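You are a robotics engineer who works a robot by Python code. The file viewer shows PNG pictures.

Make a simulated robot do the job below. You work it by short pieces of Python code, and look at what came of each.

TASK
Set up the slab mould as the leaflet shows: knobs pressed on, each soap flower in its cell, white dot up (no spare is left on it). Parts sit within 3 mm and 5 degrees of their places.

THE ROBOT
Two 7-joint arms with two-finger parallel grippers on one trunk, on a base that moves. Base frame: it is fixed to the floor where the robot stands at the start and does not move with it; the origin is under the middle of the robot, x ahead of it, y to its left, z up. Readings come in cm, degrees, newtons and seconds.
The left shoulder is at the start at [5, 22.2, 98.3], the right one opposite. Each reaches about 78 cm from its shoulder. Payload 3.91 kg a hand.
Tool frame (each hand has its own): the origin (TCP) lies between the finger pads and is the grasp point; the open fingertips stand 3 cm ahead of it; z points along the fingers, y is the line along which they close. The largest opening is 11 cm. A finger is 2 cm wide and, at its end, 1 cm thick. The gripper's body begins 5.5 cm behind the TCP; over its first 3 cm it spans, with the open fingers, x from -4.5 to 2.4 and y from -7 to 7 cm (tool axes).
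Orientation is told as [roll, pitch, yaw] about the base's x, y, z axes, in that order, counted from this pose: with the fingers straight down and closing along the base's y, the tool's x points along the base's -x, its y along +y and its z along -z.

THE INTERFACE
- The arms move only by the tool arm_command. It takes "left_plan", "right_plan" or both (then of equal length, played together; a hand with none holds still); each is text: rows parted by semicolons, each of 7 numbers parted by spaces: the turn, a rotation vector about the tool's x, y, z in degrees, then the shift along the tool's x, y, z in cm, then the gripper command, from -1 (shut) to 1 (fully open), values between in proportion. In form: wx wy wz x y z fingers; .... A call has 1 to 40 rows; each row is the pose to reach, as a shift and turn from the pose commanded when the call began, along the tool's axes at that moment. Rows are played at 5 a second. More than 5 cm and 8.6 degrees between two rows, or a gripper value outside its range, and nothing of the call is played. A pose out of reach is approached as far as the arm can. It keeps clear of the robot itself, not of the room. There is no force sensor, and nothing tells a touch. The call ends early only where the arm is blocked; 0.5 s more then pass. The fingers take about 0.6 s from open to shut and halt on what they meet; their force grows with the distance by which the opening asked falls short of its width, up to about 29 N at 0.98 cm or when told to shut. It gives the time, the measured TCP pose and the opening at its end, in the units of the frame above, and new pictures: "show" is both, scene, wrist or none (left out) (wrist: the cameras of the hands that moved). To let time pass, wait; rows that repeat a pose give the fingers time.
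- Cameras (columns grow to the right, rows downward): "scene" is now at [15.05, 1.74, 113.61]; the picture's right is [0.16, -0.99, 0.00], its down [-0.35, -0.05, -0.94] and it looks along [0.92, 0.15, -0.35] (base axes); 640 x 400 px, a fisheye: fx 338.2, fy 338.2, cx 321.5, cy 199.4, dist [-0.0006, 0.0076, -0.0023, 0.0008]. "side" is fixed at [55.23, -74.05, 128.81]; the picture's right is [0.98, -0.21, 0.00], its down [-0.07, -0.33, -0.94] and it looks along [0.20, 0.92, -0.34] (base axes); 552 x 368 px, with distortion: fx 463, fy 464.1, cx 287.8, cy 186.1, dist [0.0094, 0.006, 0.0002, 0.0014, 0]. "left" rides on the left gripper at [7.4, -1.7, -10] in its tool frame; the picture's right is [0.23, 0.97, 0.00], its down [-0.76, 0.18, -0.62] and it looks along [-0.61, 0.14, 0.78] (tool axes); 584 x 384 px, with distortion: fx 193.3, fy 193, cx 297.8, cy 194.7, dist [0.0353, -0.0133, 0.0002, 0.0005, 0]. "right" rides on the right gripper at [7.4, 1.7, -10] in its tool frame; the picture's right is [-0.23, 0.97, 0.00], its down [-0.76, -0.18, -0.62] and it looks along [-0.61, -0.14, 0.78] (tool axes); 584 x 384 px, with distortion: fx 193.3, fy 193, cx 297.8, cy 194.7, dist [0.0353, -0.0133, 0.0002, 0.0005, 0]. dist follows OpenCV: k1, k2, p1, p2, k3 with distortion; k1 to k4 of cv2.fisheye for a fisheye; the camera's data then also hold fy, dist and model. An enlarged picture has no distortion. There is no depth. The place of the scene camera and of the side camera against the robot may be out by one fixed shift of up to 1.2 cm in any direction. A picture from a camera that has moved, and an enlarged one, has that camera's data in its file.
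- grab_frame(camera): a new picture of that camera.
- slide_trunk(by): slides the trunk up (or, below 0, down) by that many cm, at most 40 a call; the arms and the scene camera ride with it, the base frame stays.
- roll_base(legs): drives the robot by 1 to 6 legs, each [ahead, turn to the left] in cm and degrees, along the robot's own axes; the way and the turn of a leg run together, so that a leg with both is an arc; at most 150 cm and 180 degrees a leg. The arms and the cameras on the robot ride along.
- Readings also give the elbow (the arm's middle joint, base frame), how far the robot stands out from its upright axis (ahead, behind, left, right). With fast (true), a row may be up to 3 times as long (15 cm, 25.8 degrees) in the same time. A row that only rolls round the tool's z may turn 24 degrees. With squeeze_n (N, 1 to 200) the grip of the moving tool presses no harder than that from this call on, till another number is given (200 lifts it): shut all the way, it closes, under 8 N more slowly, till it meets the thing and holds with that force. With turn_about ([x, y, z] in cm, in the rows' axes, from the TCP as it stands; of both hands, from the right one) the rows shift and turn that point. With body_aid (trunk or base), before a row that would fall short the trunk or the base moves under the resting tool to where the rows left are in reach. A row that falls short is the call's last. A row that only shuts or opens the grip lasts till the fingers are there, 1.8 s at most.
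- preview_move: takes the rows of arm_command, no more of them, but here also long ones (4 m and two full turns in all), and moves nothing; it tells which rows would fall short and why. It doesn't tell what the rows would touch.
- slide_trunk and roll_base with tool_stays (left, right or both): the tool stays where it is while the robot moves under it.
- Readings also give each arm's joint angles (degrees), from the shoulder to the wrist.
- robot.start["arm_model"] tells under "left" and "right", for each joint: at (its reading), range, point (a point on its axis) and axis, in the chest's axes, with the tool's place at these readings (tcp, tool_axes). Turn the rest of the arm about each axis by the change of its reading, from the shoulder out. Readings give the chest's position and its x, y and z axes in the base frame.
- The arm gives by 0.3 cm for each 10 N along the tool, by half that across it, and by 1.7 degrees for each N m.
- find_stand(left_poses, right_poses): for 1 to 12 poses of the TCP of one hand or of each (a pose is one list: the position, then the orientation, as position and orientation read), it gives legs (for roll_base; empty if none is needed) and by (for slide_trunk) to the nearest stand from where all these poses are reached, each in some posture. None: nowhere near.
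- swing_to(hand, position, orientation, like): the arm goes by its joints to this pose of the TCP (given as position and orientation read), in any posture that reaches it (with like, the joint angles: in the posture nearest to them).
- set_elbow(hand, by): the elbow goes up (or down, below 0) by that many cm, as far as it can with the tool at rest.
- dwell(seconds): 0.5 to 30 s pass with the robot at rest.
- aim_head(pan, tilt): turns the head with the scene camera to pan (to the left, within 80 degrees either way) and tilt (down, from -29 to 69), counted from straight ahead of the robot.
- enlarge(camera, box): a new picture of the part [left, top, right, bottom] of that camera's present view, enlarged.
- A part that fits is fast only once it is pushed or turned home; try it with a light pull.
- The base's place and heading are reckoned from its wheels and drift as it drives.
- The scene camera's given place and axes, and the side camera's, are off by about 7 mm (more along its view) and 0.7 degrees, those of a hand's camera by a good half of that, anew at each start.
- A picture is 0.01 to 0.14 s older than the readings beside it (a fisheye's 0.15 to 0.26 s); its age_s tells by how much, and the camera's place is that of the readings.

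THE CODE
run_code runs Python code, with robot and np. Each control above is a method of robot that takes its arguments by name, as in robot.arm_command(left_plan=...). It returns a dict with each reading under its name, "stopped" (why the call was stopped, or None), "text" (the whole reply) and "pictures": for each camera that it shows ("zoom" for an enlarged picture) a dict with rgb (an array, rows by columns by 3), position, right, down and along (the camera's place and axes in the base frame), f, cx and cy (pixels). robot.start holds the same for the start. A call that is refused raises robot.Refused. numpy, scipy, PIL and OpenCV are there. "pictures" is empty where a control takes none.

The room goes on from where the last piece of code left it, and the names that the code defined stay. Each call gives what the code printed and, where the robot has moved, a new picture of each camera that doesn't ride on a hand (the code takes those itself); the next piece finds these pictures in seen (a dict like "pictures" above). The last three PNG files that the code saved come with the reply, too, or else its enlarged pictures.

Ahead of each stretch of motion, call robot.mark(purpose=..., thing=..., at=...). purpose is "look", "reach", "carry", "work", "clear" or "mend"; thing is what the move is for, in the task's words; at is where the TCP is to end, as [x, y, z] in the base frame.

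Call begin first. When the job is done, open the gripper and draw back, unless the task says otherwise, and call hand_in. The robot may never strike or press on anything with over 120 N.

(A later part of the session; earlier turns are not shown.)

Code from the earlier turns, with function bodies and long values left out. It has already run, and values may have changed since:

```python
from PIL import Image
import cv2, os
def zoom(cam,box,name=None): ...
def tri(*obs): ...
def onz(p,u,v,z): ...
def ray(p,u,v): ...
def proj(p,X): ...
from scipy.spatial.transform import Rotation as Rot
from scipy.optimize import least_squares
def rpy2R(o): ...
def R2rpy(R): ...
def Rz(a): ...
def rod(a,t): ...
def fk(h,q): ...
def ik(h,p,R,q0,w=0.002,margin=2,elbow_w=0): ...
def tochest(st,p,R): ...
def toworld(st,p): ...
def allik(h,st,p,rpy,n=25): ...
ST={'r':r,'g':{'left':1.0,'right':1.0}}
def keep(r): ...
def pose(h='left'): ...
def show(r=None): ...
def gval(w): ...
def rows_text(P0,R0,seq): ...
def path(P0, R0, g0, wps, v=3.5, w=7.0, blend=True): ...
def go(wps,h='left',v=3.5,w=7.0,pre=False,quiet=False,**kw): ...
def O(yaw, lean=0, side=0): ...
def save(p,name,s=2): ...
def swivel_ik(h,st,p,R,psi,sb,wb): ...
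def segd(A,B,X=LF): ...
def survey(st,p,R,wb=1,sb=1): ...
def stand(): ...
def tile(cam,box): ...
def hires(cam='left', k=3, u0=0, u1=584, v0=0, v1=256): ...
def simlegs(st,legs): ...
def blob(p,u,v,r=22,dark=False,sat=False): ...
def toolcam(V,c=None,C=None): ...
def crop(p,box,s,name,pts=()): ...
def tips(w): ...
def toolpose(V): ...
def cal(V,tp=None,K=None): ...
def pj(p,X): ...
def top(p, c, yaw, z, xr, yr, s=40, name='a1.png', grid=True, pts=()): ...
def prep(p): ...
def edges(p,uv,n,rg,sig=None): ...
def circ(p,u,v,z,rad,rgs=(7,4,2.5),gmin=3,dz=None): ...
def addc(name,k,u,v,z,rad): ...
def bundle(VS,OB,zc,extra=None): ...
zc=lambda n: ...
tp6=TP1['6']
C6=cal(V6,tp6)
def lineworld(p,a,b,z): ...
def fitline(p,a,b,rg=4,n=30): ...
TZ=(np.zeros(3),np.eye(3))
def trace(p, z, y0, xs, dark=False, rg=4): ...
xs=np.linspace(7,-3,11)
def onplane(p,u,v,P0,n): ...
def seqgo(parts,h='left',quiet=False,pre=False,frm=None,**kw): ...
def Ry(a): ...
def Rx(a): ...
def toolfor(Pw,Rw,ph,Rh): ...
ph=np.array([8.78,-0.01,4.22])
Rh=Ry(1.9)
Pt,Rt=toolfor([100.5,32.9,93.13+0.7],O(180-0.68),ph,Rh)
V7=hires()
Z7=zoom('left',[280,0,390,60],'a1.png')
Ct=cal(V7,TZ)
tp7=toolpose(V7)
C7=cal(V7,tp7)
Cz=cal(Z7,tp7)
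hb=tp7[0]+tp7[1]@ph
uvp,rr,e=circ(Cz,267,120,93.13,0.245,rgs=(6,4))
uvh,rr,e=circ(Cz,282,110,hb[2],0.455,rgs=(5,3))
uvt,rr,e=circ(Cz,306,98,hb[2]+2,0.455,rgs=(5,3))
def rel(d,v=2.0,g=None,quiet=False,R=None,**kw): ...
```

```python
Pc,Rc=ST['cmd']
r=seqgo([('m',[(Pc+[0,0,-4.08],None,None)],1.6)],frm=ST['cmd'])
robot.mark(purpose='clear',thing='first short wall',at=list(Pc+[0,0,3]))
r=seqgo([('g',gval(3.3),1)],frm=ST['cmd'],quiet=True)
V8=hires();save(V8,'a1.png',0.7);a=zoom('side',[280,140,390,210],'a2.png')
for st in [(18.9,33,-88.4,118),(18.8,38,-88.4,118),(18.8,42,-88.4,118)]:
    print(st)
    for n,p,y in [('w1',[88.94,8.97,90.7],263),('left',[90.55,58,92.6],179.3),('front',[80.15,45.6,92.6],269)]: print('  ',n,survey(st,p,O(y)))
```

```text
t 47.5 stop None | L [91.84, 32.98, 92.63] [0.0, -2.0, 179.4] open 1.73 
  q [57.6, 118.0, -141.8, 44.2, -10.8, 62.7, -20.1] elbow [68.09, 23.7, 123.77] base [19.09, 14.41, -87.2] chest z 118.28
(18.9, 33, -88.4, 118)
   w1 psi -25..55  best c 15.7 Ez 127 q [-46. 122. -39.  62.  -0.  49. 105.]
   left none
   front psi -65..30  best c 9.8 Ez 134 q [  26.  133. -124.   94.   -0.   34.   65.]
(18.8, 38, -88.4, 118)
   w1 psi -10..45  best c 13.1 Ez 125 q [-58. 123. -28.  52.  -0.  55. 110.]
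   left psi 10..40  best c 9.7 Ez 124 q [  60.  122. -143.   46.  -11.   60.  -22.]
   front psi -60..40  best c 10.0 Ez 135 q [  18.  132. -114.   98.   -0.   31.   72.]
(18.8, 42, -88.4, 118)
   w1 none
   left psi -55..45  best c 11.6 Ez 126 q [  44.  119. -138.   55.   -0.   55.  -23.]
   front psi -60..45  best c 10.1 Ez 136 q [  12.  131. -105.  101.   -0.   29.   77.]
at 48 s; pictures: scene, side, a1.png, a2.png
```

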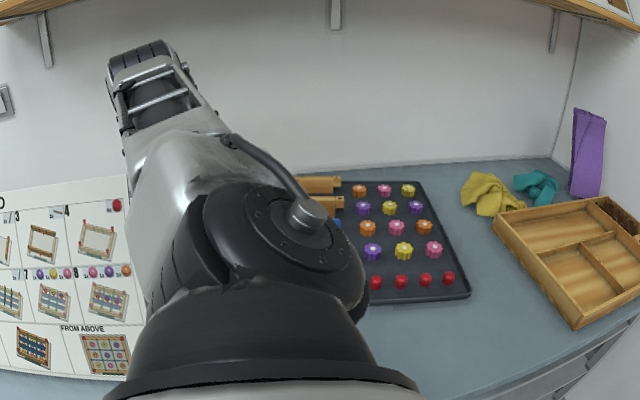

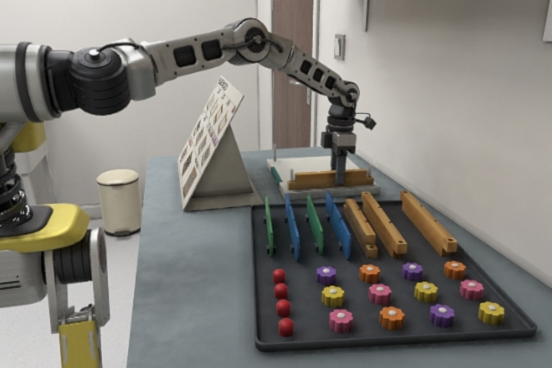

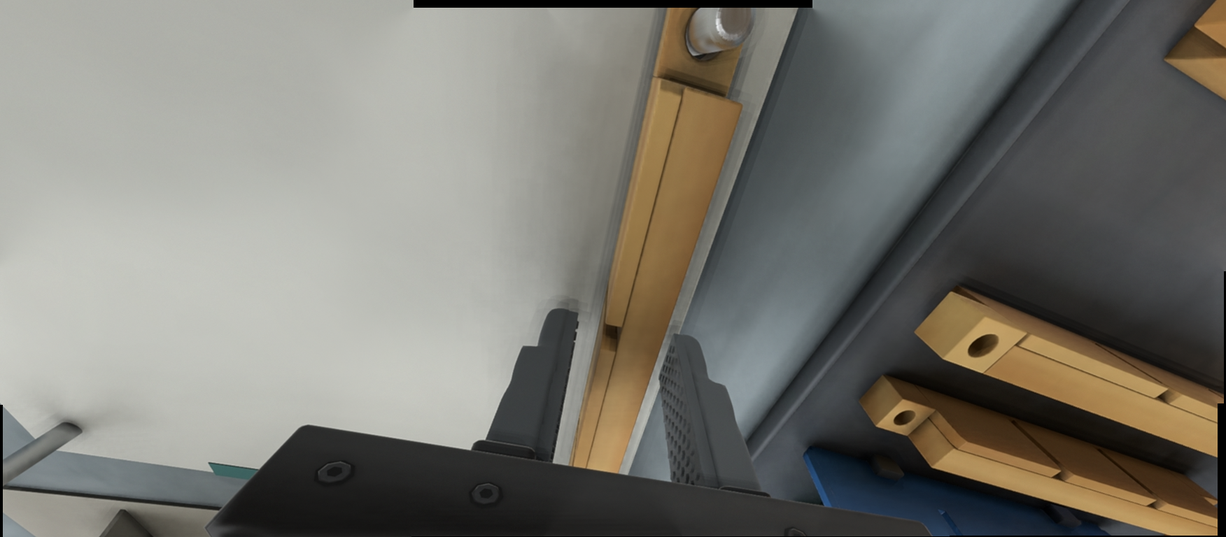

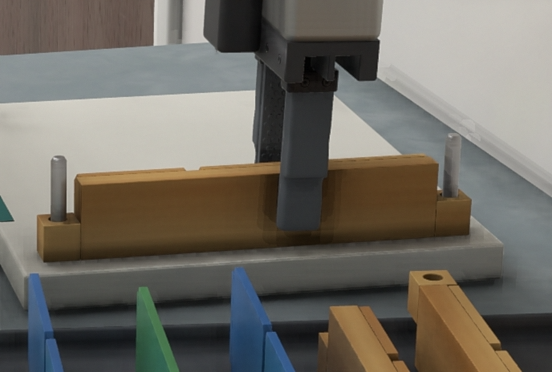

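```python
tp8=toolpose(V8)
G=np.array([88.94,8.97,90.35])
robot.mark(purpose='reach',thing='second short wall',at=list(G))
r=seqgo([('m',[(tp8[0]+[0,0,4.5],None,None),([91,28,100],O(195),None),(G+[0,1.5,9],O(260),None),(G+[0,0,5],O(263.46),None)],3.8,8.0)],frm=tp8)
V9=hires(u0=150,u1=450);tp9=toolpose(V9);print(tp9[0],R2rpy(tp9[1]))
_=top(cal(V9),G,-6.54,90.25,(-3.5,3.5),(-8,10),s=50,pts=[(x,y) for x in (-.9,.9) for y in (-3.2,0,3.2,9.3)])
```

```text
t 51.5 stop None | L [88.83, 9.1, 95.65] [-0.2, 0.0, -96.2] open 3.33 
  q [-12.7, 125.8, -81.1, 79.9, 7.6, 45.4, 80.8] elbow [67.22, 8.37, 133.61] base [19.09, 14.41, -87.2] chest z 118.03
[88.962  9.138 95.593] [ -0.209  -0.018 -96.304]
at 52 s; pictures: scene, side, a1.png
```

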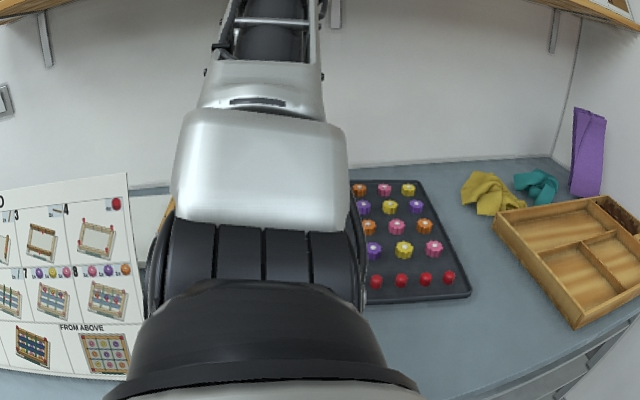

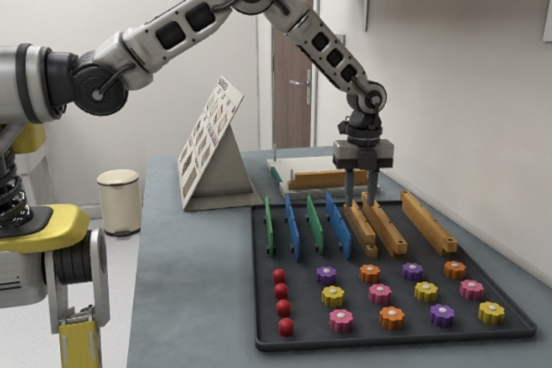

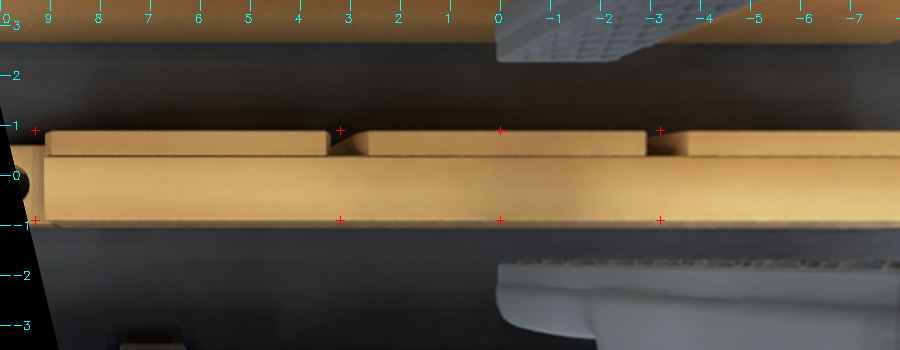

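```python
G=np.array([88.92,8.82,90.35])
r=seqgo([('m',[(G,O(263.46),None)],2.5),('g',-1,1)],frm=tp9)
V10=hires(u0=195,u1=390)
robot.mark(purpose='carry',thing='second short wall',at=[90.5,58,92.3])
r=seqgo([('m',[(G+[0,0,6.5],None,None),([91,14,102],O(235),None),([92.5,22,104],O(180.5),None)],3.5)],frm=ST['cmd'])
V11=hires();save(V11,'a1.png',0.7)
for V in (V10,V11):
    Ct=cal(V,TZ);print(trace(Ct,0.1,-0.9,xs),'\n',trace(Ct,0.1,0.4,xs,True))
```

```text
t 53.5 stop None | L [89.07, 8.79, 90.33] [0.1, 0.0, -96.7] open 1.75 
  q [-15.2, 118.7, -77.5, 77.9, 6.5, 39.7, 81.5] elbow [68.88, 8.75, 129.68] base [19.09, 14.41, -87.2] chest z 118.03
t 57.1 stop None | L [92.57, 21.94, 103.96] [0.0, 0.3, -179.7] open 1.75 
  q [24.4, 128.9, -102.7, 62.5, -15.8, 64.4, -3.7] elbow [65.83, 19.71, 133.63] base [19.09, 14.41, -87.2] chest z 118.03
[-0.892 -0.892 -0.892 -0.893 -0.894 -0.886 -0.882 -0.839 -0.81  -0.994 -0.879] 
 [0.4   0.4   0.402 0.405 0.448 0.408 0.411 0.402 0.4   0.405 0.486]
[-0.871 -0.88  -0.875 -0.871 -0.867 -0.962 -0.87  -0.836 -0.815 -0.859 -0.966] 
 [0.404 0.405 0.407 0.409 0.452 0.412 0.411 0.404 0.405 0.407 0.501]
at 57 s; pictures: scene, side, a1.png
```

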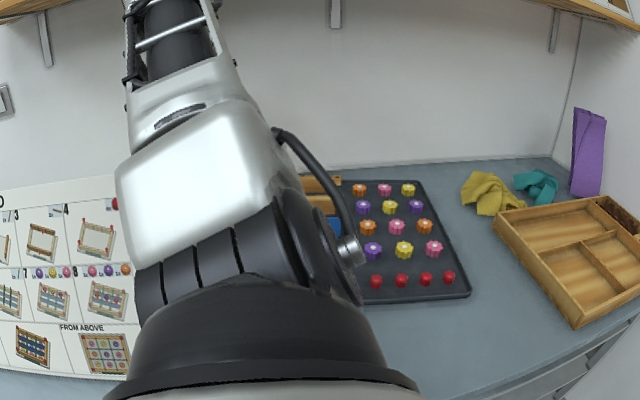

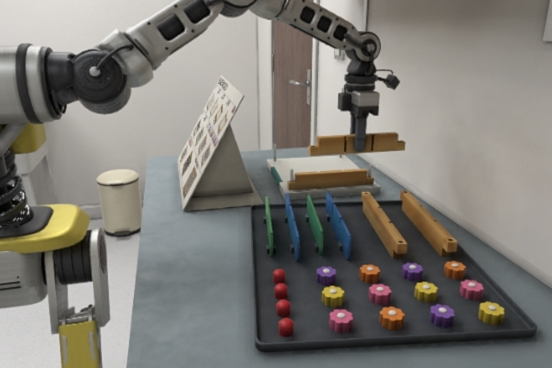

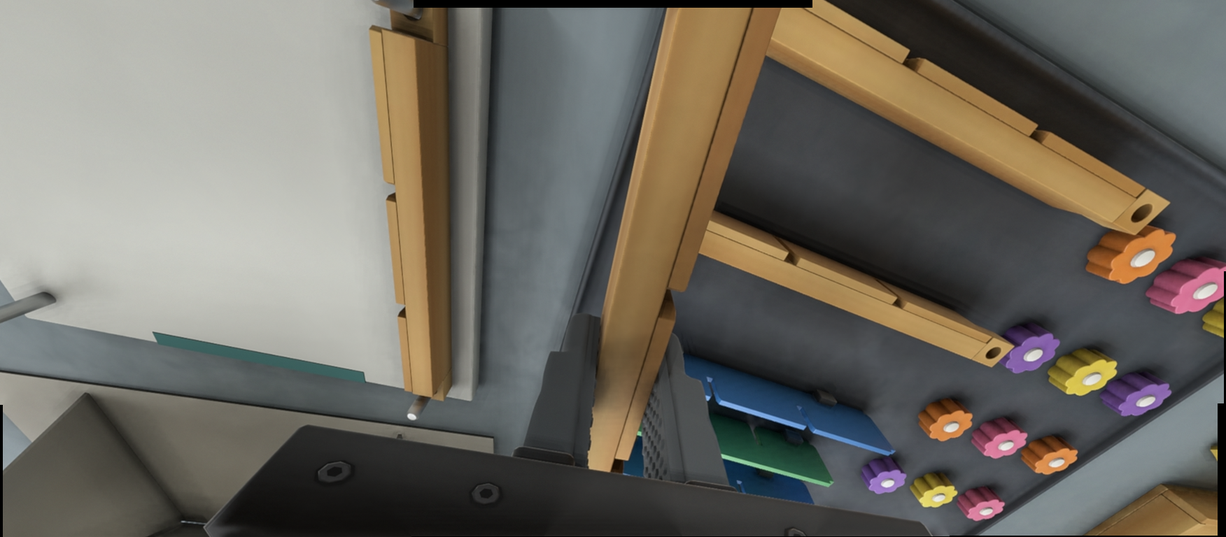

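```python
r=keep(robot.roll_base(legs=[[-33,-1.0]]));show()
V12=hires();save(V12,'a1.png',1)
```

```text
t 63.1 stop stopped in leg 1: the robot was blocked; the commanded pose is now the measured one | L [91.18, 52.2, 103.93] [0.1, 0.3, 179.4] open 1.75 
  q [24.3, 128.9, -102.7, 62.5, -15.7, 64.4, -3.6] elbow [64.32, 50.46, 133.39] base [18.06, 46.68, -88.4] chest z 118.06
at 63 s; pictures: scene, side, a1.png
```

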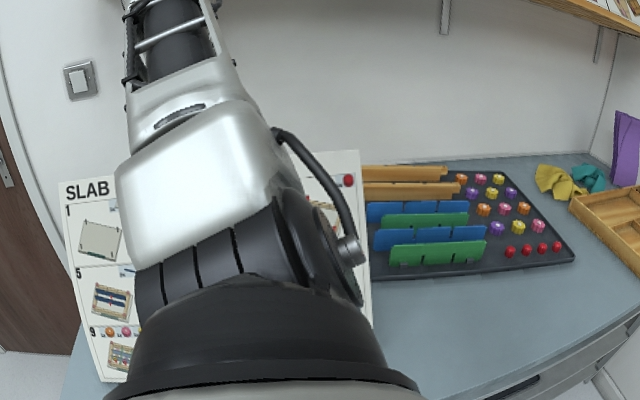

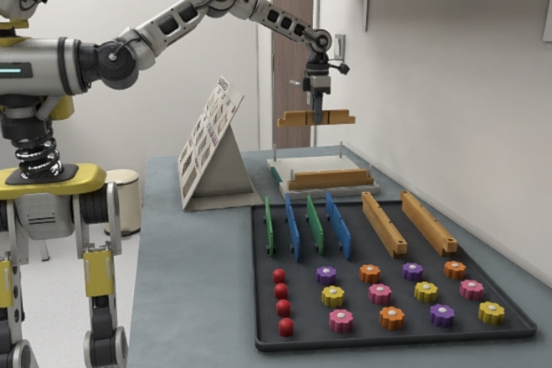

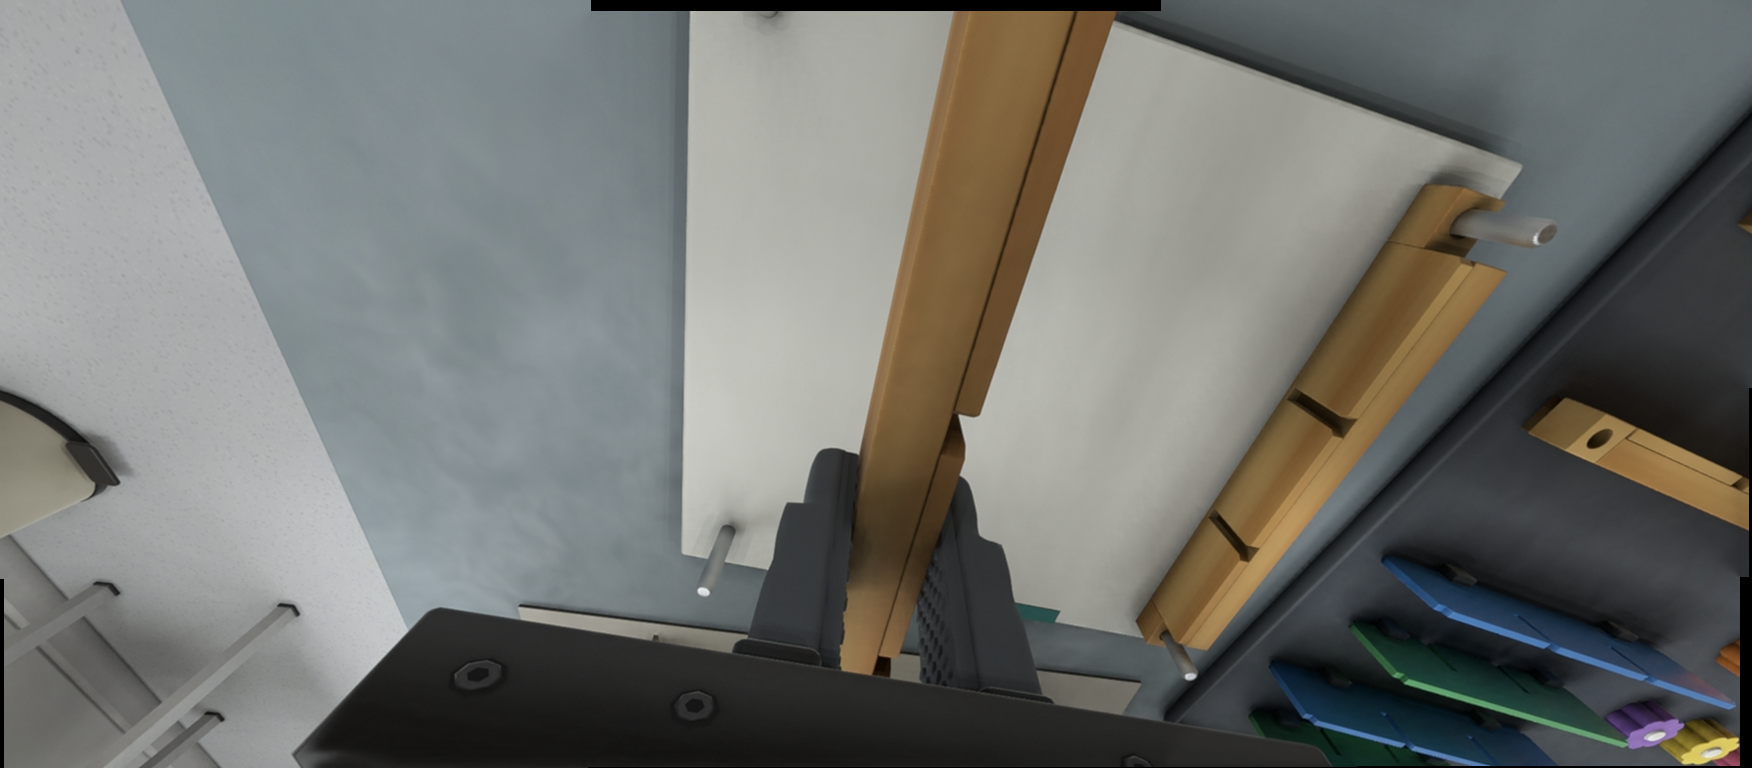

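```python
print(ST['r']['text'])
a=zoom('side',[0,130,240,368],'a1.png')
b=zoom('side',[90,0,360,180],'a2.png')
c=robot.grab_frame(camera='right')['pictures']['right'];save(c,'a3.png',1)
```

```text
clock: 63.1
left_position: [91.18, 52.2, 103.93]
left_orientation: [0.1, 0.3, 179.4]
left_opening: 1.75
left_joint angles: [24.3, 128.9, -102.7, 62.5, -15.7, 64.4, -3.6]
left_elbow: [64.32, 50.46, 133.39]
right_position: [7.62, 7.36, 131.88]
right_orientation: [-0.1, -0.1, -88.3]
right_opening: 10.98
right_joint angles: [133.7, 24.9, -89.3, 77.1, -52.9, 115.6, -118.6]
right_elbow: [-14.29, 20.23, 137.32]
trunk travel left (down, up): [-42.3, 6.0]
robot x, y, heading: [18.06, 46.68, -88.4]
stands out: [43.4, 29.3, 83.6, 39.2]
chest position: [17.92, 46.5, 118.06]
chest axes: [[0.0295, -0.9996, 0.0003], [0.9996, 0.0295, -0.0001], [0.0001, 0.0003, 1.0]]
head pan, tilt: [79.0, 33.0]
stopped in leg 1: the robot was blocked; the commanded pose is now the measured one
at 63 s; pictures: a1.png, a2.png, a3.png
```

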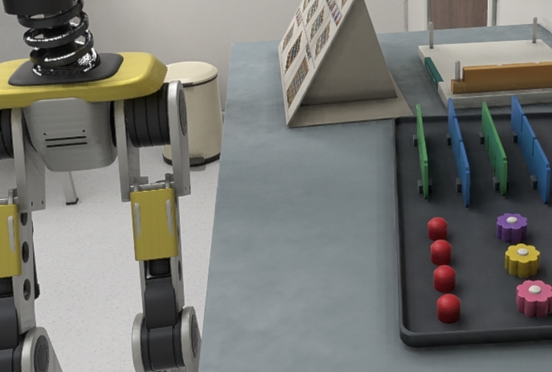

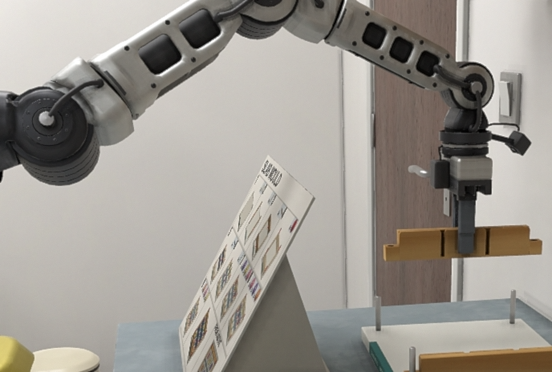

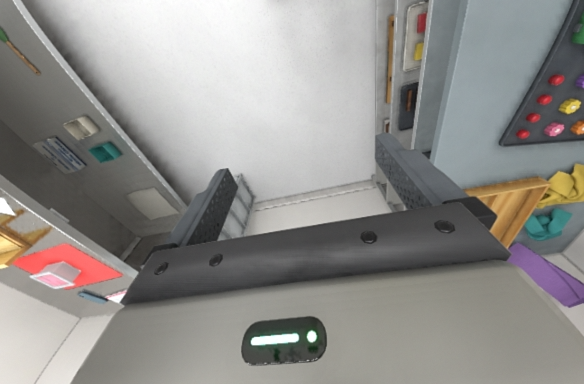

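```python
MO=np.array([100.5,32.9,88.15])+Rz(-0.67)@[-10.25,12.5,0];MY=-0.67
def M(x,y,z=0): return MO+Rz(MY)@np.array([x,y,z],float)
def toM(P): return Rz(-MY)@(np.asarray(P)-MO)
print('MO',MO)
for nm,pt in (('right',[102.24,30.49,88.15]),('front',[78.29,52.99,88.15]),('left',[90.025,60.232,88.15]),('back',[102.68,33.6,88.15]),('label',[79.151,52.113,88.15])): print(nm,toM(pt))
def perturb(tp,x): return tp[0]+x[:3],Rot.from_rotvec(x[3:6],degrees=True).as_matrix()@tp[1]
def pnp(V,pts,tp0=None,sxy=1.5,syaw=1.5,lines=(),rgs=(6,3),verbose=True,sz=0.08,srp=0.1):
    # tool pose in the work frame from known points (3D,uv[,sigma]) and known edges (A,B)
    tp0=tp0 or toolpose(V);x=np.zeros(6);sg=np.array([sxy,sxy,sz,srp,srp,syaw]);L=None
    def f(x):
        C=cal(V,perturb(tp0,x));r=[x/sg]+[(pj(C,p[0])-p[1])/(p[2] if len(p)>2 else 0.7) for p in pts]
        if L is not None: r.append(((pj(C,L[0])-L[1])*L[2]).sum(1)/1.5)
        return np.concatenate(r)
    if pts: x=least_squares(f,x,loss='soft_l1').x
    if lines:
        X=np.concatenate([np.linspace(A,B,14) for A,B in lines]);Tn=np.concatenate([[np.subtract(B,A)]*14 for A,B in lines]);idx=np.repeat(np.arange(len(lines)),14)
        for rg in rgs:
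            C=cal(V,perturb(tp0,x));uv=pj(C,X);t=pj(C,X+1e-4*Tn)-uv;t/=np.linalg.norm(t,axis=1)[:,None];n=np.c_[t[:,1],-t[:,0]]
            d,g=edges(V,uv,n,rg);ok=(g>3)&~gripmask(uv,V)&(((X-C['position'])@C['along'])>1)
            L=(X[ok],(uv+d[:,None]*n)[ok],n[ok]);x=least_squares(f,x,loss='cauchy',f_scale=0.6).x
        res=f(x)[6+2*len(pts):]*1.5
        if verbose: print(' lines',[(int((idx[ok]==i).sum()),round(float(np.median(res[idx[ok]==i])),1)) if (idx[ok]==i).any() else None for i in range(len(lines))])
    if verbose: print(' pts',(f(x)[6:6+2*len(pts)]*0.7).round(1),'shift',x)
    return perturb(tp0,x)
def gripmask(uv,V):
    u=(uv[:,0]-V['cx'])/V['f']*579.9+893.4;v=(uv[:,1]-V['cy'])/V['f']*579.9+584.1
    body=np.where(u<440,608+(440-u)*1.0,np.where(u<1310,608+(u-440)*0.155,800))-8
    return v>body
def overlay(V,tp,lines,name='a1.png',s=1,pts=()):
    C=cal(V,tp);im=V['rgb'].copy()
    for A,B in lines:
        for u,v in pj(C,np.linspace(A,B,14)):
            if abs(u)<5000 and abs(v)<5000: cv2.circle(im,(int(round(u*8)),int(round(v*8))),10,(255,0,0),-1,cv2.LINE_AA,3)
    for X in pts:
        u,v=pj(C,X);cv2.circle(im,(int(round(u*8)),int(round(v*8))),32,(0,255,0),1,cv2.LINE_AA,3)
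    Image.fromarray(im).resize((int(im.shape[1]*s),int(im.shape[0]*s)),Image.LANCZOS).save(name)
PH=4.98
PIN={'FL':M(-10.25,12.5,PH),'FR':M(-10.25,-12.5,PH),'BL':M(10.25,12.5,PH),'BR':M(10.25,-12.5,PH)}
eF,eB,eL,eR=-12.22,12.3,14.68,-14.85
PL={'front':(M(eF,-13),M(eF,14)),'back':(M(eB,-14),M(eB,14)),'left':(M(-11.5,eL),M(11.5,eL)),'right':(M(-11.5,eR),M(11.5,eR))}
tp12=pnp(V12,[(PIN['FL'],(703.5,592)),(PIN['FR'],(1189.5,676)),(PIN['BR'],(1546,233))],lines=[PL['left'],PL['back'],PL['front']])
print(tp12[0],R2rpy(tp12[1]))
def truestand(V,tp):
    P,R=toolpose(V);b=np.array(V['stand']);dy=np.degrees(np.arctan2((tp[1]@R.T)[1,0],(tp[1]@R.T)[0,0]))
    q=tp[0]+Rz(dy)@(np.r_[b[:2],0]-P);return (round(q[0],2),round(q[1],2),round(b[2]+dy,2),b[3])
print(truestand(V12,tp12))
crf=c;print('rack', [onz(crf,*uv,0) for uv in ((75,0),(150,110),(225,195))])
overlay(V12,tp12,list(PL.values()),pts=PIN.values(),s=0.8)
```

```text
MO [90.397 45.519 88.15 ]
right [ 12.018 -14.889   0.   ]
front [-12.193   7.329   0.   ]
left [-0.544 14.708  0.   ]
back [ 12.422 -11.775   0.   ]
label [-11.322   6.462   0.   ]
 lines [(12, 0.1), (8, 0.2), (7, 0.0)]
 pts [-3.8 -1.1  0.1 -0.2  0.1 -1.6] shift [-0.066 -0.503 -0.11   0.006  0.018  0.124]
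[ 91.148  51.732 103.733] [  0.065   0.195 179.483]
(np.float64(18.01), np.float64(46.02), np.float64(-88.28), np.float64(118.06))
rack [array([-100.663,   53.549,    0.   ]), array([-97.821,  -2.828,   0.   ]), array([-80.005, -82.789,   0.   ])]
at 63 s; pictures: a1.png
```

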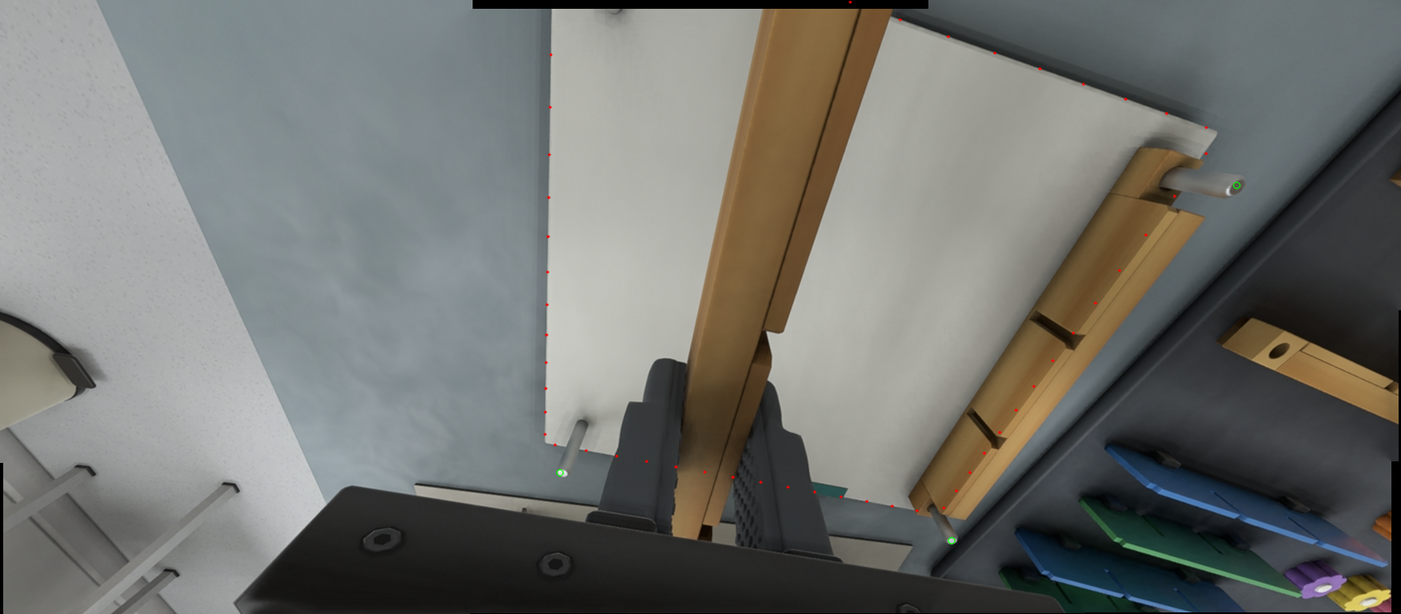

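```python
def pintop(V,tp,P,uv=None):
    C=cal(V,tp);u,v=pj(C,P) if uv is None else uv
    return circ(C,u,v,P[2],0.25,rgs=(3,2))[0]
# edge offsets seen from known poses
def edgeoff(V,tp,A,B,rg=6):
    C=cal(V,tp);X=np.linspace(A,B,20);uv=pj(C,X);t=pj(C,X+1e-4*(B-A))-uv;t/=np.linalg.norm(t,axis=1)[:,None];n=np.c_[t[:,1],-t[:,0]]
    d,g=edges(V,uv,n,rg);ok=(g>3)&~gripmask(uv,V);E=uv+d[:,None]*n
    return np.array([toM(onz(C,*e,A[2])) for e in E[ok]])[:,:2]
pts12=[(PIN['FL'],(703.5,592)),(PIN['FR'],(1189.5,676)),(PIN['BR'],(1546,233))]
tp12=pnp(V12,pts12);print(tp12[0],R2rpy(tp12[1]))
for k in ('left','back','front'): print(k,edgeoff(V12,tp12,*PL[k]).T)
Ct=cal(V12,TZ)
_=top(Ct,(0,0),0,0.1,(-5,9),(-2,2),s=70,pts=[(x,y) for x in (-3.6,-2.8,2.8,3.6) for y in (.4,.9)])
a=zoom('side',[265,100,375,180],'a2.png');SZ12=a
```

```text
pts [-0.4 -0.1  1.7 -0.3 -0.2  0.2] shift [ 0.005 -0.387 -0.041  0.017  0.017  0.013]
[ 91.219  51.848 103.802] [  0.054   0.196 179.372]
left [[-11.535 -10.319  -9.111  -7.902  -6.691  -5.479  -4.268  -3.06   -1.846  -0.638   0.576   1.785   2.997   4.207   5.419   6.631   7.839   9.051]
 [ 14.844  14.818  14.832  14.837  14.836  14.826  14.824  14.834  14.819  14.829  14.813  14.82   14.813  14.816  14.808  14.802  14.813  14.805]]
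back [[ 12.339  12.355  12.353  12.357  12.359  12.361  12.364  12.365  12.368  12.367  12.369]
 [-13.981 -12.502 -11.032  -9.559  -8.088  -6.616  -5.145  -3.674  -2.203  -0.733   0.738]]
front [[-12.614 -12.235 -12.233 -12.228 -12.221 -12.388 -11.941 -12.29  -11.938 -12.267 -12.545 -12.189 -12.197 -12.188]
 [-13.154 -11.584 -10.162  -8.739  -7.316  -5.938  -4.409   1.202   2.66    4.049   5.458  11.156  12.577  13.997]]
at 63 s; pictures: a1.png, a2.png
```

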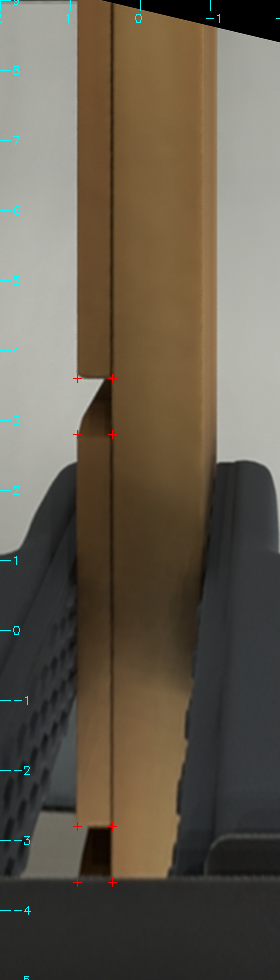

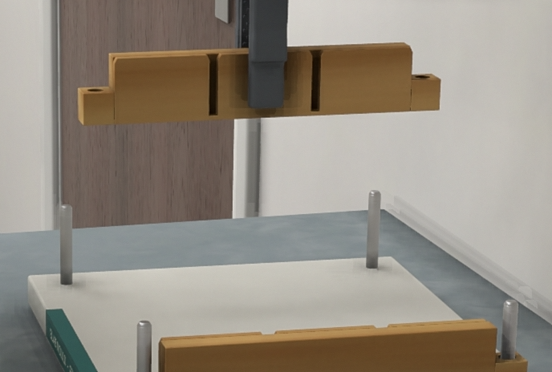

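```python
def linepts(C,lines,n=14):
    Xs=[];Ts=[]
    for l in lines:
        A,B=np.array(l[0],float),np.array(l[1],float);X=np.linspace(A,B,n);t=(B-A)/np.linalg.norm(B-A)
        if len(l)>2:
            o=np.cross(t,X-C['position']);o/=np.linalg.norm(o,axis=1)[:,None];o*=np.sign(o@l[3])[:,None];X=X+l[2]*o
        Xs.append(X);Ts.append(np.tile(t,(n,1)))
    return np.concatenate(Xs),np.concatenate(Ts),np.repeat(np.arange(len(lines)),n)
def pnp(V,pts=(),tp0=None,sxy=1.5,syaw=1.5,lines=(),rgs=(6,3),verbose=True,sz=0.08,srp=0.1,mask=None):
    tp0=tp0 or toolpose(V);x=np.zeros(6);sg=np.array([sxy,sxy,sz,srp,srp,syaw]);L=None
    def f(x):
        C=cal(V,perturb(tp0,x));r=[x/sg]+[(pj(C,p[0])-p[1])/(p[2] if len(p)>2 else 0.7) for p in pts]
        if L is not None: r.append(((pj(C,L[0])-L[1])*L[2]).sum(1)/1.5)
        return np.concatenate(r)
    if len(pts): x=least_squares(f,x,loss='soft_l1').x
    if lines:
        for rg in rgs:
            C=cal(V,perturb(tp0,x));X,Tn,idx=linepts(C,lines);uv=pj(C,X);t=pj(C,X+1e-3*Tn)-uv;t/=np.linalg.norm(t,axis=1)[:,None];n=np.c_[t[:,1],-t[:,0]]
            d,g=edges(V,uv,n,rg);ok=(g>2.5)&~gripmask(uv,V)&(((X-C['position'])@C['along'])>1)&~handmask(uv,V)
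            if mask is not None: ok&=~mask(uv)
            L=(X[ok],(uv+d[:,None]*n)[ok],n[ok]);i0=6+2*len(pts)
            def rho(z):
                o=np.array([z,np.ones_like(z),np.zeros_like(z)]);c=0.5;zz=z[i0:]/c
                o[0,i0:]=c*np.log1p(zz);o[1,i0:]=1/(1+zz);o[2,i0:]=-1/c/(1+zz)**2;return o
            s=least_squares(f,x,loss=rho);x=s.x
        res=f(x)[6+2*len(pts):]*1.5
        if verbose: print(' lines',' '.join('%d:%.1f'%((idx[ok]==i).sum(),np.median(res[idx[ok]==i])) if (idx[ok]==i).any() else '-' for i in range(len(lines))))
    tp=perturb(tp0,x)
    if verbose: print(' pts',(f(x)[6:6+2*len(pts)]*0.7).round(1),'shift',x,'-> M',toM(tp[0]),R2rpy(Rz(-MY)@tp[1]))
    return tp
HELD={'box':None}
def handmask(uv,V):
    # fingers and the held thing, as boxes in the tool frame
    Ct=cal(V,TZ);w=V.get('open',ST['r']['left_opening'])/2;m=np.zeros(len(uv),bool)
    boxes=[((-1.1,1.1),(w-.1,w+1.7),(-6,3.05)),((-1.1,1.1),(-w-1.7,-w+.1),(-6,3.05))]+([HELD['box']] if HELD['box'] else [])
    for b in boxes:
        c=np.array([[min(x,11),y,z] for x in b[0] for y in b[1] for z in b[2]]);h=cv2.convexHull(pj(Ct,c).astype(np.float32))
        m|=np.array([cv2.pointPolygonTest(h,(float(u),float(v)),True)>-4 for u,v in uv])
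    return m
def overlay(V,tp,lines,name='a1.png',s=1,pts=(),box=None):
    C=cal(V,tp);im=V['rgb'].copy()
    if lines:
        X=linepts(C,lines)[0];X=X[((X-C['position'])@C['along'])>1]
        for u,v in pj(C,X):
            if abs(u)<5000 and abs(v)<5000: cv2.circle(im,(int(round(u*8)),int(round(v*8))),10,(255,0,0),-1,cv2.LINE_AA,3)
    for X in pts:
        u,v=pj(C,X)
        if abs(u)<5000 and abs(v)<5000: cv2.circle(im,(int(round(u*8)),int(round(v*8))),32,(0,255,0),1,cv2.LINE_AA,3)
    if box: im=im[box[1]:box[3],box[0]:box[2]]
    Image.fromarray(im).resize((int(im.shape[1]*s),int(im.shape[0]*s)),Image.LANCZOS).save(name)
rr=0.3;hx,hy=12.4-rr,14.9-rr;up=np.array([0,0,.05])
PL={'front':(M(-hx,-14,-rr),M(-hx,14,-rr),rr,np.array([-1,0,0])),'back':(M(hx,-14,-rr),M(hx,14,-rr),rr,np.array([1,0,0])),
    'left':(M(-11.5,hy,-rr),M(11.5,hy,-rr),rr,np.array([0,1,0])),'right':(M(-11.5,-hy,-rr),M(11.5,-hy,-rr),rr,np.array([0,-1,0]))}
HELD['box']=((-11.2,11.2),(-.9,.9),(0.1,4.1))
RW=[(M(-9,-11.6,0),M(9,-11.6,0)),(M(-9,-13.4,4),M(9,-13.4,4))]
tp12=pnp(V12,pts12,lines=[PL['left'],PL['back'],PL['front']]+RW)
Pt=M(0,12.5,PH+0.7+4.1);Rt=O(180+MY)
r=seqgo([('m',[(Pt+[0,0,1.5],Rt,None),(Pt,Rt,None)],2.5)],frm=tp12)
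V13=hires()
tp13=pnp(V13,tp0=ST['cmd'],sxy=.3,syaw=.4,sz=.15,srp=.2,lines=[PL['left'],PL['back'],PL['front']]+RW)
overlay(V13,tp13,[PL['left'],PL['back'],PL['front']]+RW,pts=PIN.values(),s=0.8)
SZ13=zoom('side',[265,120,360,180],'a2.png')
```

```text
lines 12:0.3 8:0.2 6:-0.0 14:-0.9 2:-2.4
 pts [-0.5 -0.8  1.2 -0.8 -0.7  0.2] shift [-0.007 -0.379 -0.024 -0.026  0.051  0.07 ] -> M [ 0.736  6.346 15.668] [   0.097    0.163 -179.901]
t 65.3 stop None | L [90.64, 58.4, 97.92] [0.1, 0.3, 179.4] open 1.75 
  q [37.9, 125.3, -118.8, 59.3, -15.2, 59.3, -11.1] elbow [65.45, 53.29, 130.14] base [18.06, 46.66, -88.4] chest z 118.06
 lines 6:0.0 5:0.1 3:-1.5 14:0.3 6:-1.1
 pts [] shift [ 0.016 -0.13   0.07  -0.07  -0.051  0.119] -> M [ 0.018 12.371  9.85 ] [   0.07     0.052 -179.881]
at 65 s; pictures: scene, side, a1.png, a2.png
```

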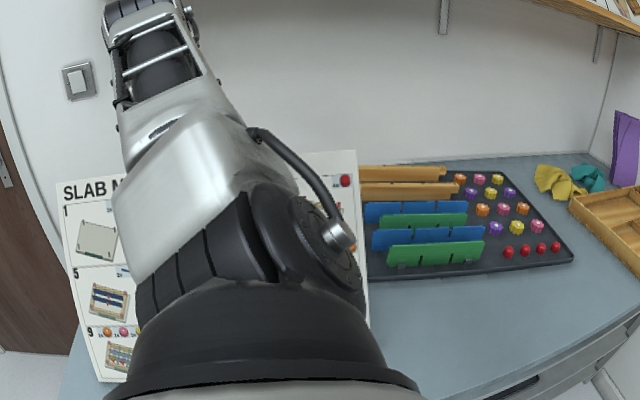

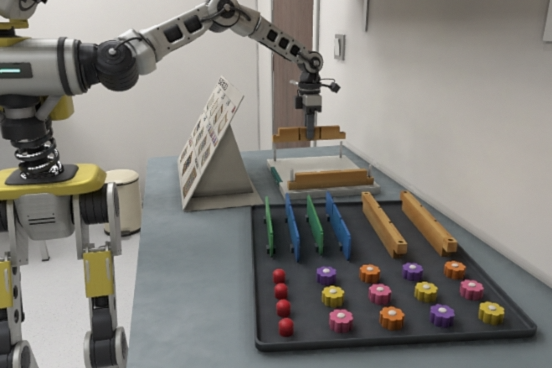

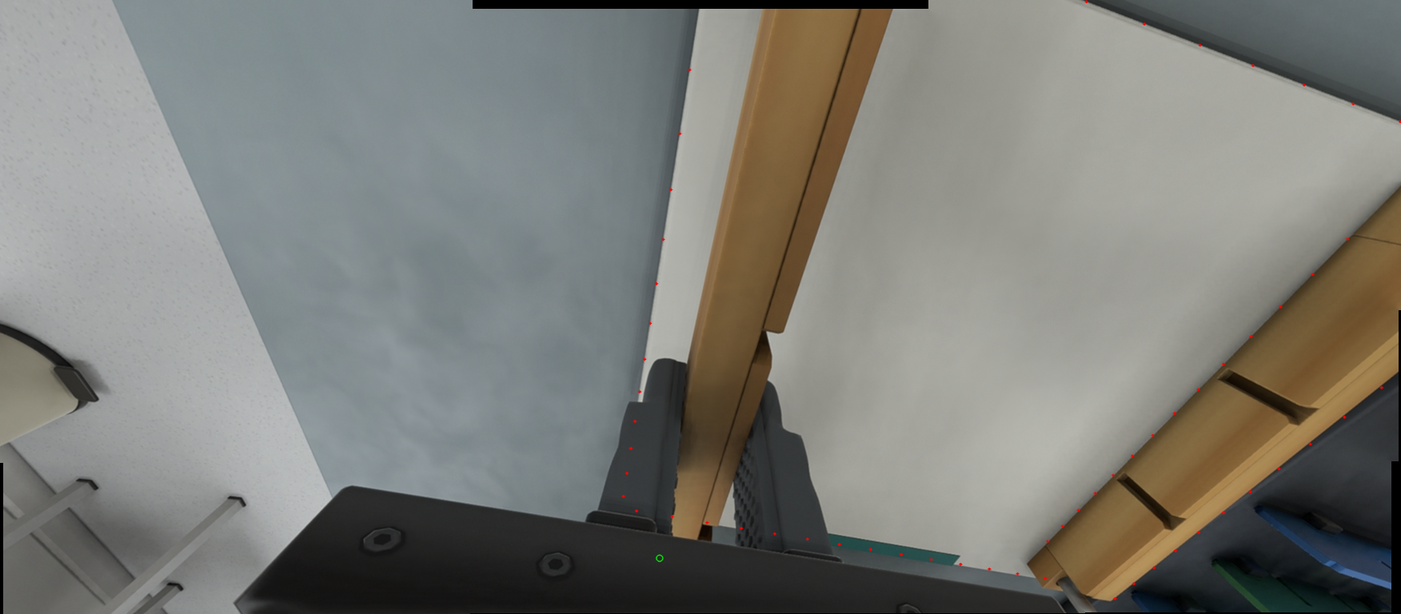

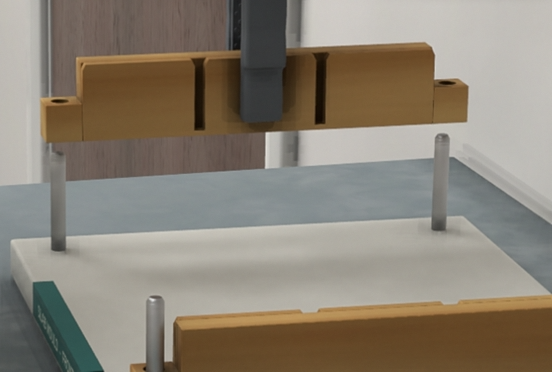

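```python
za=zoom('side',[262,128,300,168],'a1.png');zb=zoom('side',[320,123,360,163],'a2.png')
print(za['f'],za['rgb'].shape)
def pinaxis(p,u0,v0,v1,hw):
    out=[]
    for v in (v0,v1):
        row=prep(p)[:,v-3:v+4].mean(1);g=np.linalg.norm(np.gradient(row,axis=1),axis=0)
        L=u0-hw-6+g[u0-hw-6:u0-hw+7].argmax();Rr=u0+hw-6+g[u0+hw-6:u0+hw+7].argmax();out.append(((L+Rr)/2,v,Rr-L))
    return out
for z_,k in ((za,'FL'),(zb,'BL')):
    print(k,pj(z_,PIN[k]),pj(z_,PIN[k]-[0,0,4]),pj(z_,PIN[k]+[0,0,2.77]))
```

```text
4321.2 (372, 552, 3)
FL [216.568 162.376] [217.761 282.195] [215.727  78.015]
BL [277.833 176.222] [273.224 292.84 ] [281.077  94.152]
at 65 s; pictures: a1.png, a2.png
```

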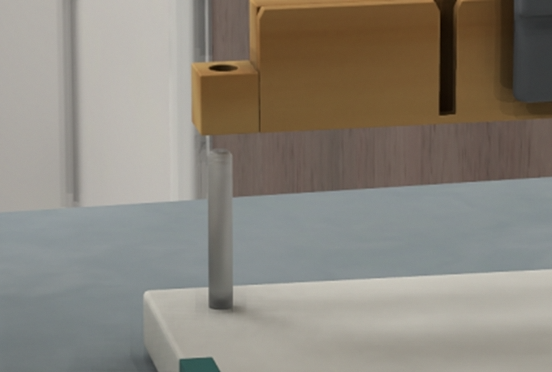

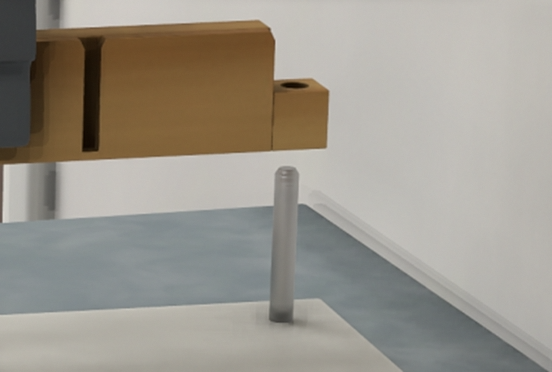

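```python
P=tp13[0]+[-0.10,0.12,0];Rn=Rz(-0.1)@tp13[1]
r=seqgo([('m',[(P+[0,0,-0.3],Rn,None)],1.0),('m',[(P+[0,0,-1.7],Rn,None)],0.8)],frm=tp13)
a=zoom('side',[265,120,360,180],'a2.png')
```

```text
t 66.7 stop None | L [90.46, 58.48, 96.31] [0.1, 0.2, 179.4] open 1.75 
  q [39.9, 124.0, -121.1, 59.4, -15.0, 57.5, -11.4] elbow [65.81, 53.29, 129.13] base [18.06, 46.66, -88.4] chest z 118.03
at 67 s; pictures: scene, side, a2.png
```

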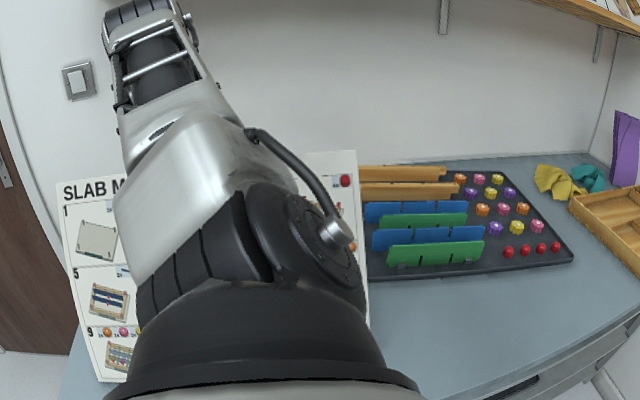

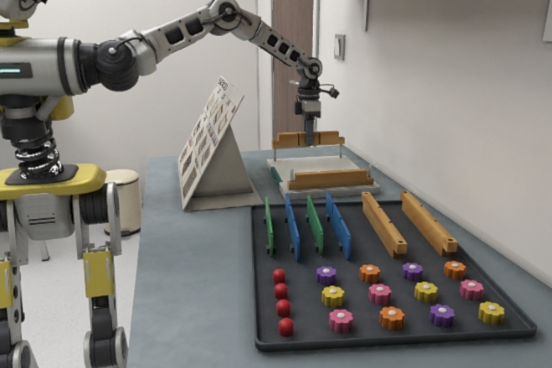

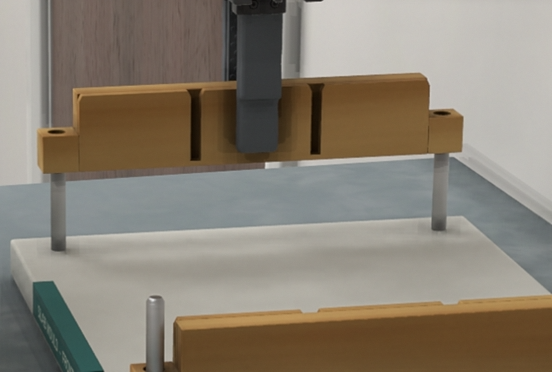

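```python
Pc,Rc=ST['cmd']
r=seqgo([('m',[(Pc+[0,0,-4.06],None,None)],1.6)],frm=ST['cmd'])
robot.mark(purpose='clear',thing='second short wall',at=list(M(1,0,15)))
Pc,Rc=ST['cmd'];HELD['box']=None
r=seqgo([('g',gval(3.3),1),('m',[(Pc+[0,0,5],None,None),(M(1.5,6,12),O(200),None),(M(1.5,-6,13),O(255),None)],3.8,8)],frm=ST['cmd'])
V14=hires();save(V14,'a1.png',0.7);a=zoom('side',[255,135,385,205],'a2.png')
for st in [(18.8,y,-87.8,118) for y in (24,28,32)]:
    print(st)
    for n,p,y in [('w2',[93.535,8.43,90.35],263),('front',[80.15,45.6,92.3],269),('front hi',[80.15,45.6,98],269)]: print('  ',n,survey(st,p,O(y)))
```

```text
t 68.0 stop None | L [90.46, 58.58, 92.29] [0.1, 0.3, 179.4] open 1.75 
  q [45.7, 119.8, -127.5, 57.4, -14.1, 54.0, -12.0] elbow [66.84, 52.99, 126.6] base [18.06, 46.66, -88.4] chest z 118.03
t 71.5 stop None | L [91.85, 39.94, 101.13] [-0.4, 0.2, -105.3] open 3.32 
  q [-6.9, 124.2, -82.6, 64.2, 0.6, 60.0, 76.9] elbow [66.0, 40.86, 133.19] base [18.06, 46.66, -88.4] chest z 118.03
(18.8, 24, -87.8, 118)
   w2 psi -30..60  best c 17.4 Ez 125 q [-40. 112. -48.  53.  -0.  54.  95.]
   front psi -70..20  best c 8.9 Ez 132 q [  40.  133. -139.   81.   -0.   41.   56.]
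   front hi psi -80..10  best c 11.9 Ez 135 q [  32.  139. -134.   82.   -0.   47.   56.]
(18.8, 28, -87.8, 118)
   w2 psi -20..55  best c 15.1 Ez 123 q [-51. 113. -36.  47.  -0.  57.  99.]
   front psi -70..25  best c 9.3 Ez 133 q [  34.  133. -132.   87.   -0.   37.   60.]
   front hi psi -75..10  best c 12.1 Ez 137 q [  27.  139. -127.   89.   -0.   43.   60.]
(18.8, 32, -87.8, 118)
   w2 psi 5..45  best c 12.1 Ez 121 q [-63. 113. -20.  39.  -6.  61. 105.]
   front psi -65..30  best c 9.6 Ez 134 q [  27.  132. -125.   93.   -0.   34.   65.]
   front hi psi -70..10  best c 12.3 Ez 138 q [  21.  139. -120.   94.   -0.   41.   65.]
at 72 s; pictures: scene, side, a1.png, a2.png
```

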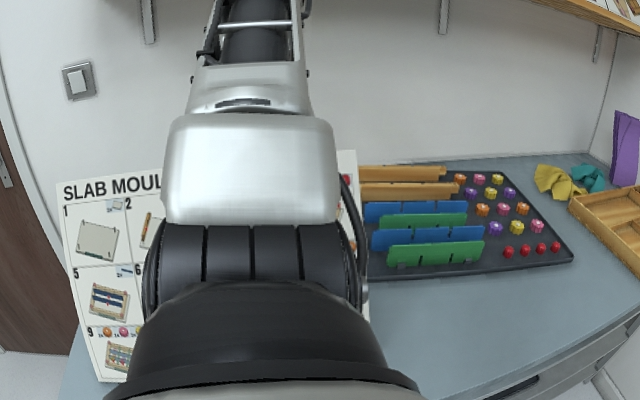

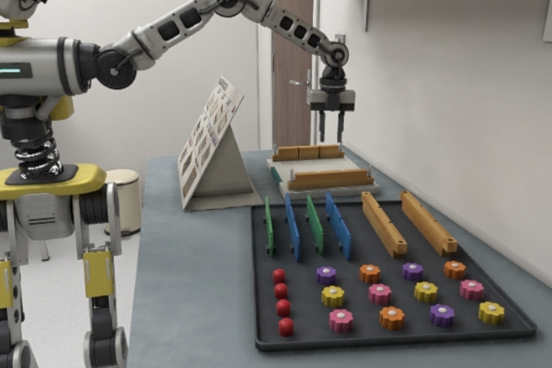

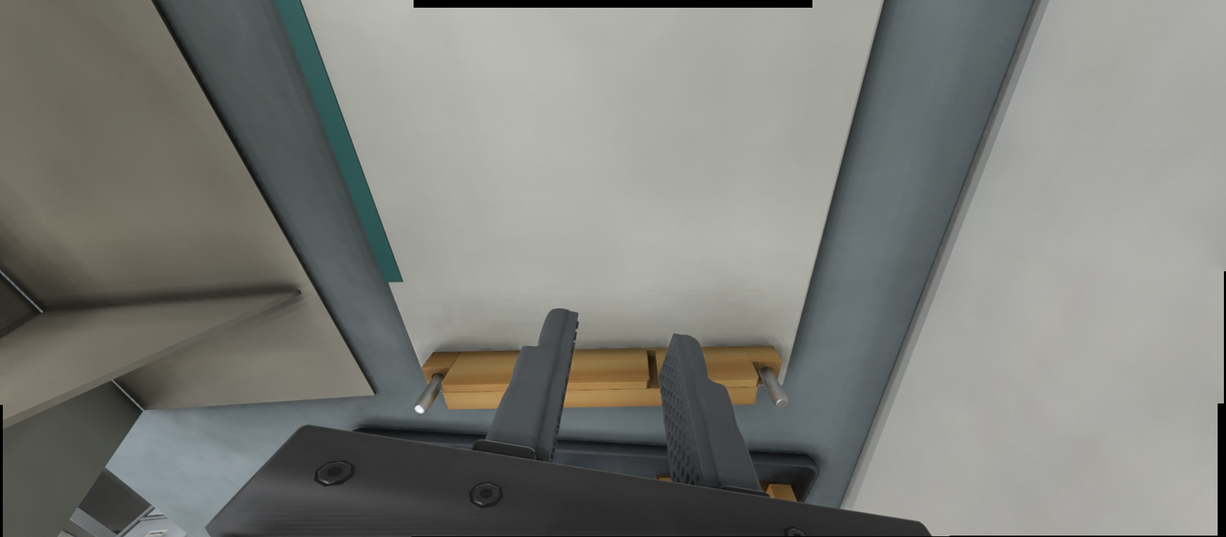

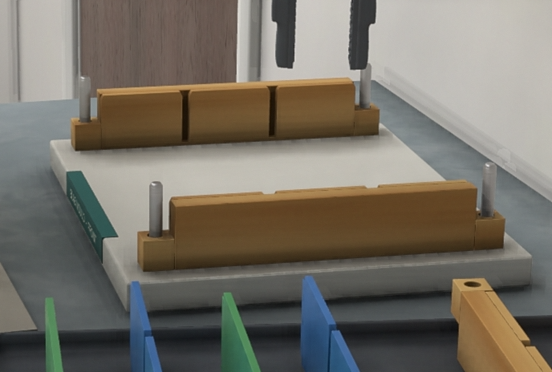

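```python
robot.mark(purpose='reach',thing='back long wall',at=[102.7,7.4,90.4])
r=keep(robot.roll_base(legs=[[38,1.0]]));show()
r=keep(robot.slide_trunk(by=-5));show()
V15=hires();save(V15,'a1.png',0.8)
```

```text
t 74.0 stop None | L [93.08, 2.32, 101.2] [-0.2, 0.3, -104.7] open 3.32 
  q [-6.9, 124.2, -82.7, 64.3, 0.5, 60.0, 76.8] elbow [67.22, 2.58, 133.18] base [18.64, 7.88, -87.8] chest z 118.14
t 75.2 stop None | L [93.23, 2.08, 96.33] [-0.2, 0.3, -104.7] open 3.32 
  q [-6.8, 124.3, -82.7, 64.3, 0.4, 59.9, 76.8] elbow [67.24, 2.61, 128.15] base [19.0, 7.4, -87.9] chest z 113.15
at 75 s; pictures: scene, side, a1.png
```

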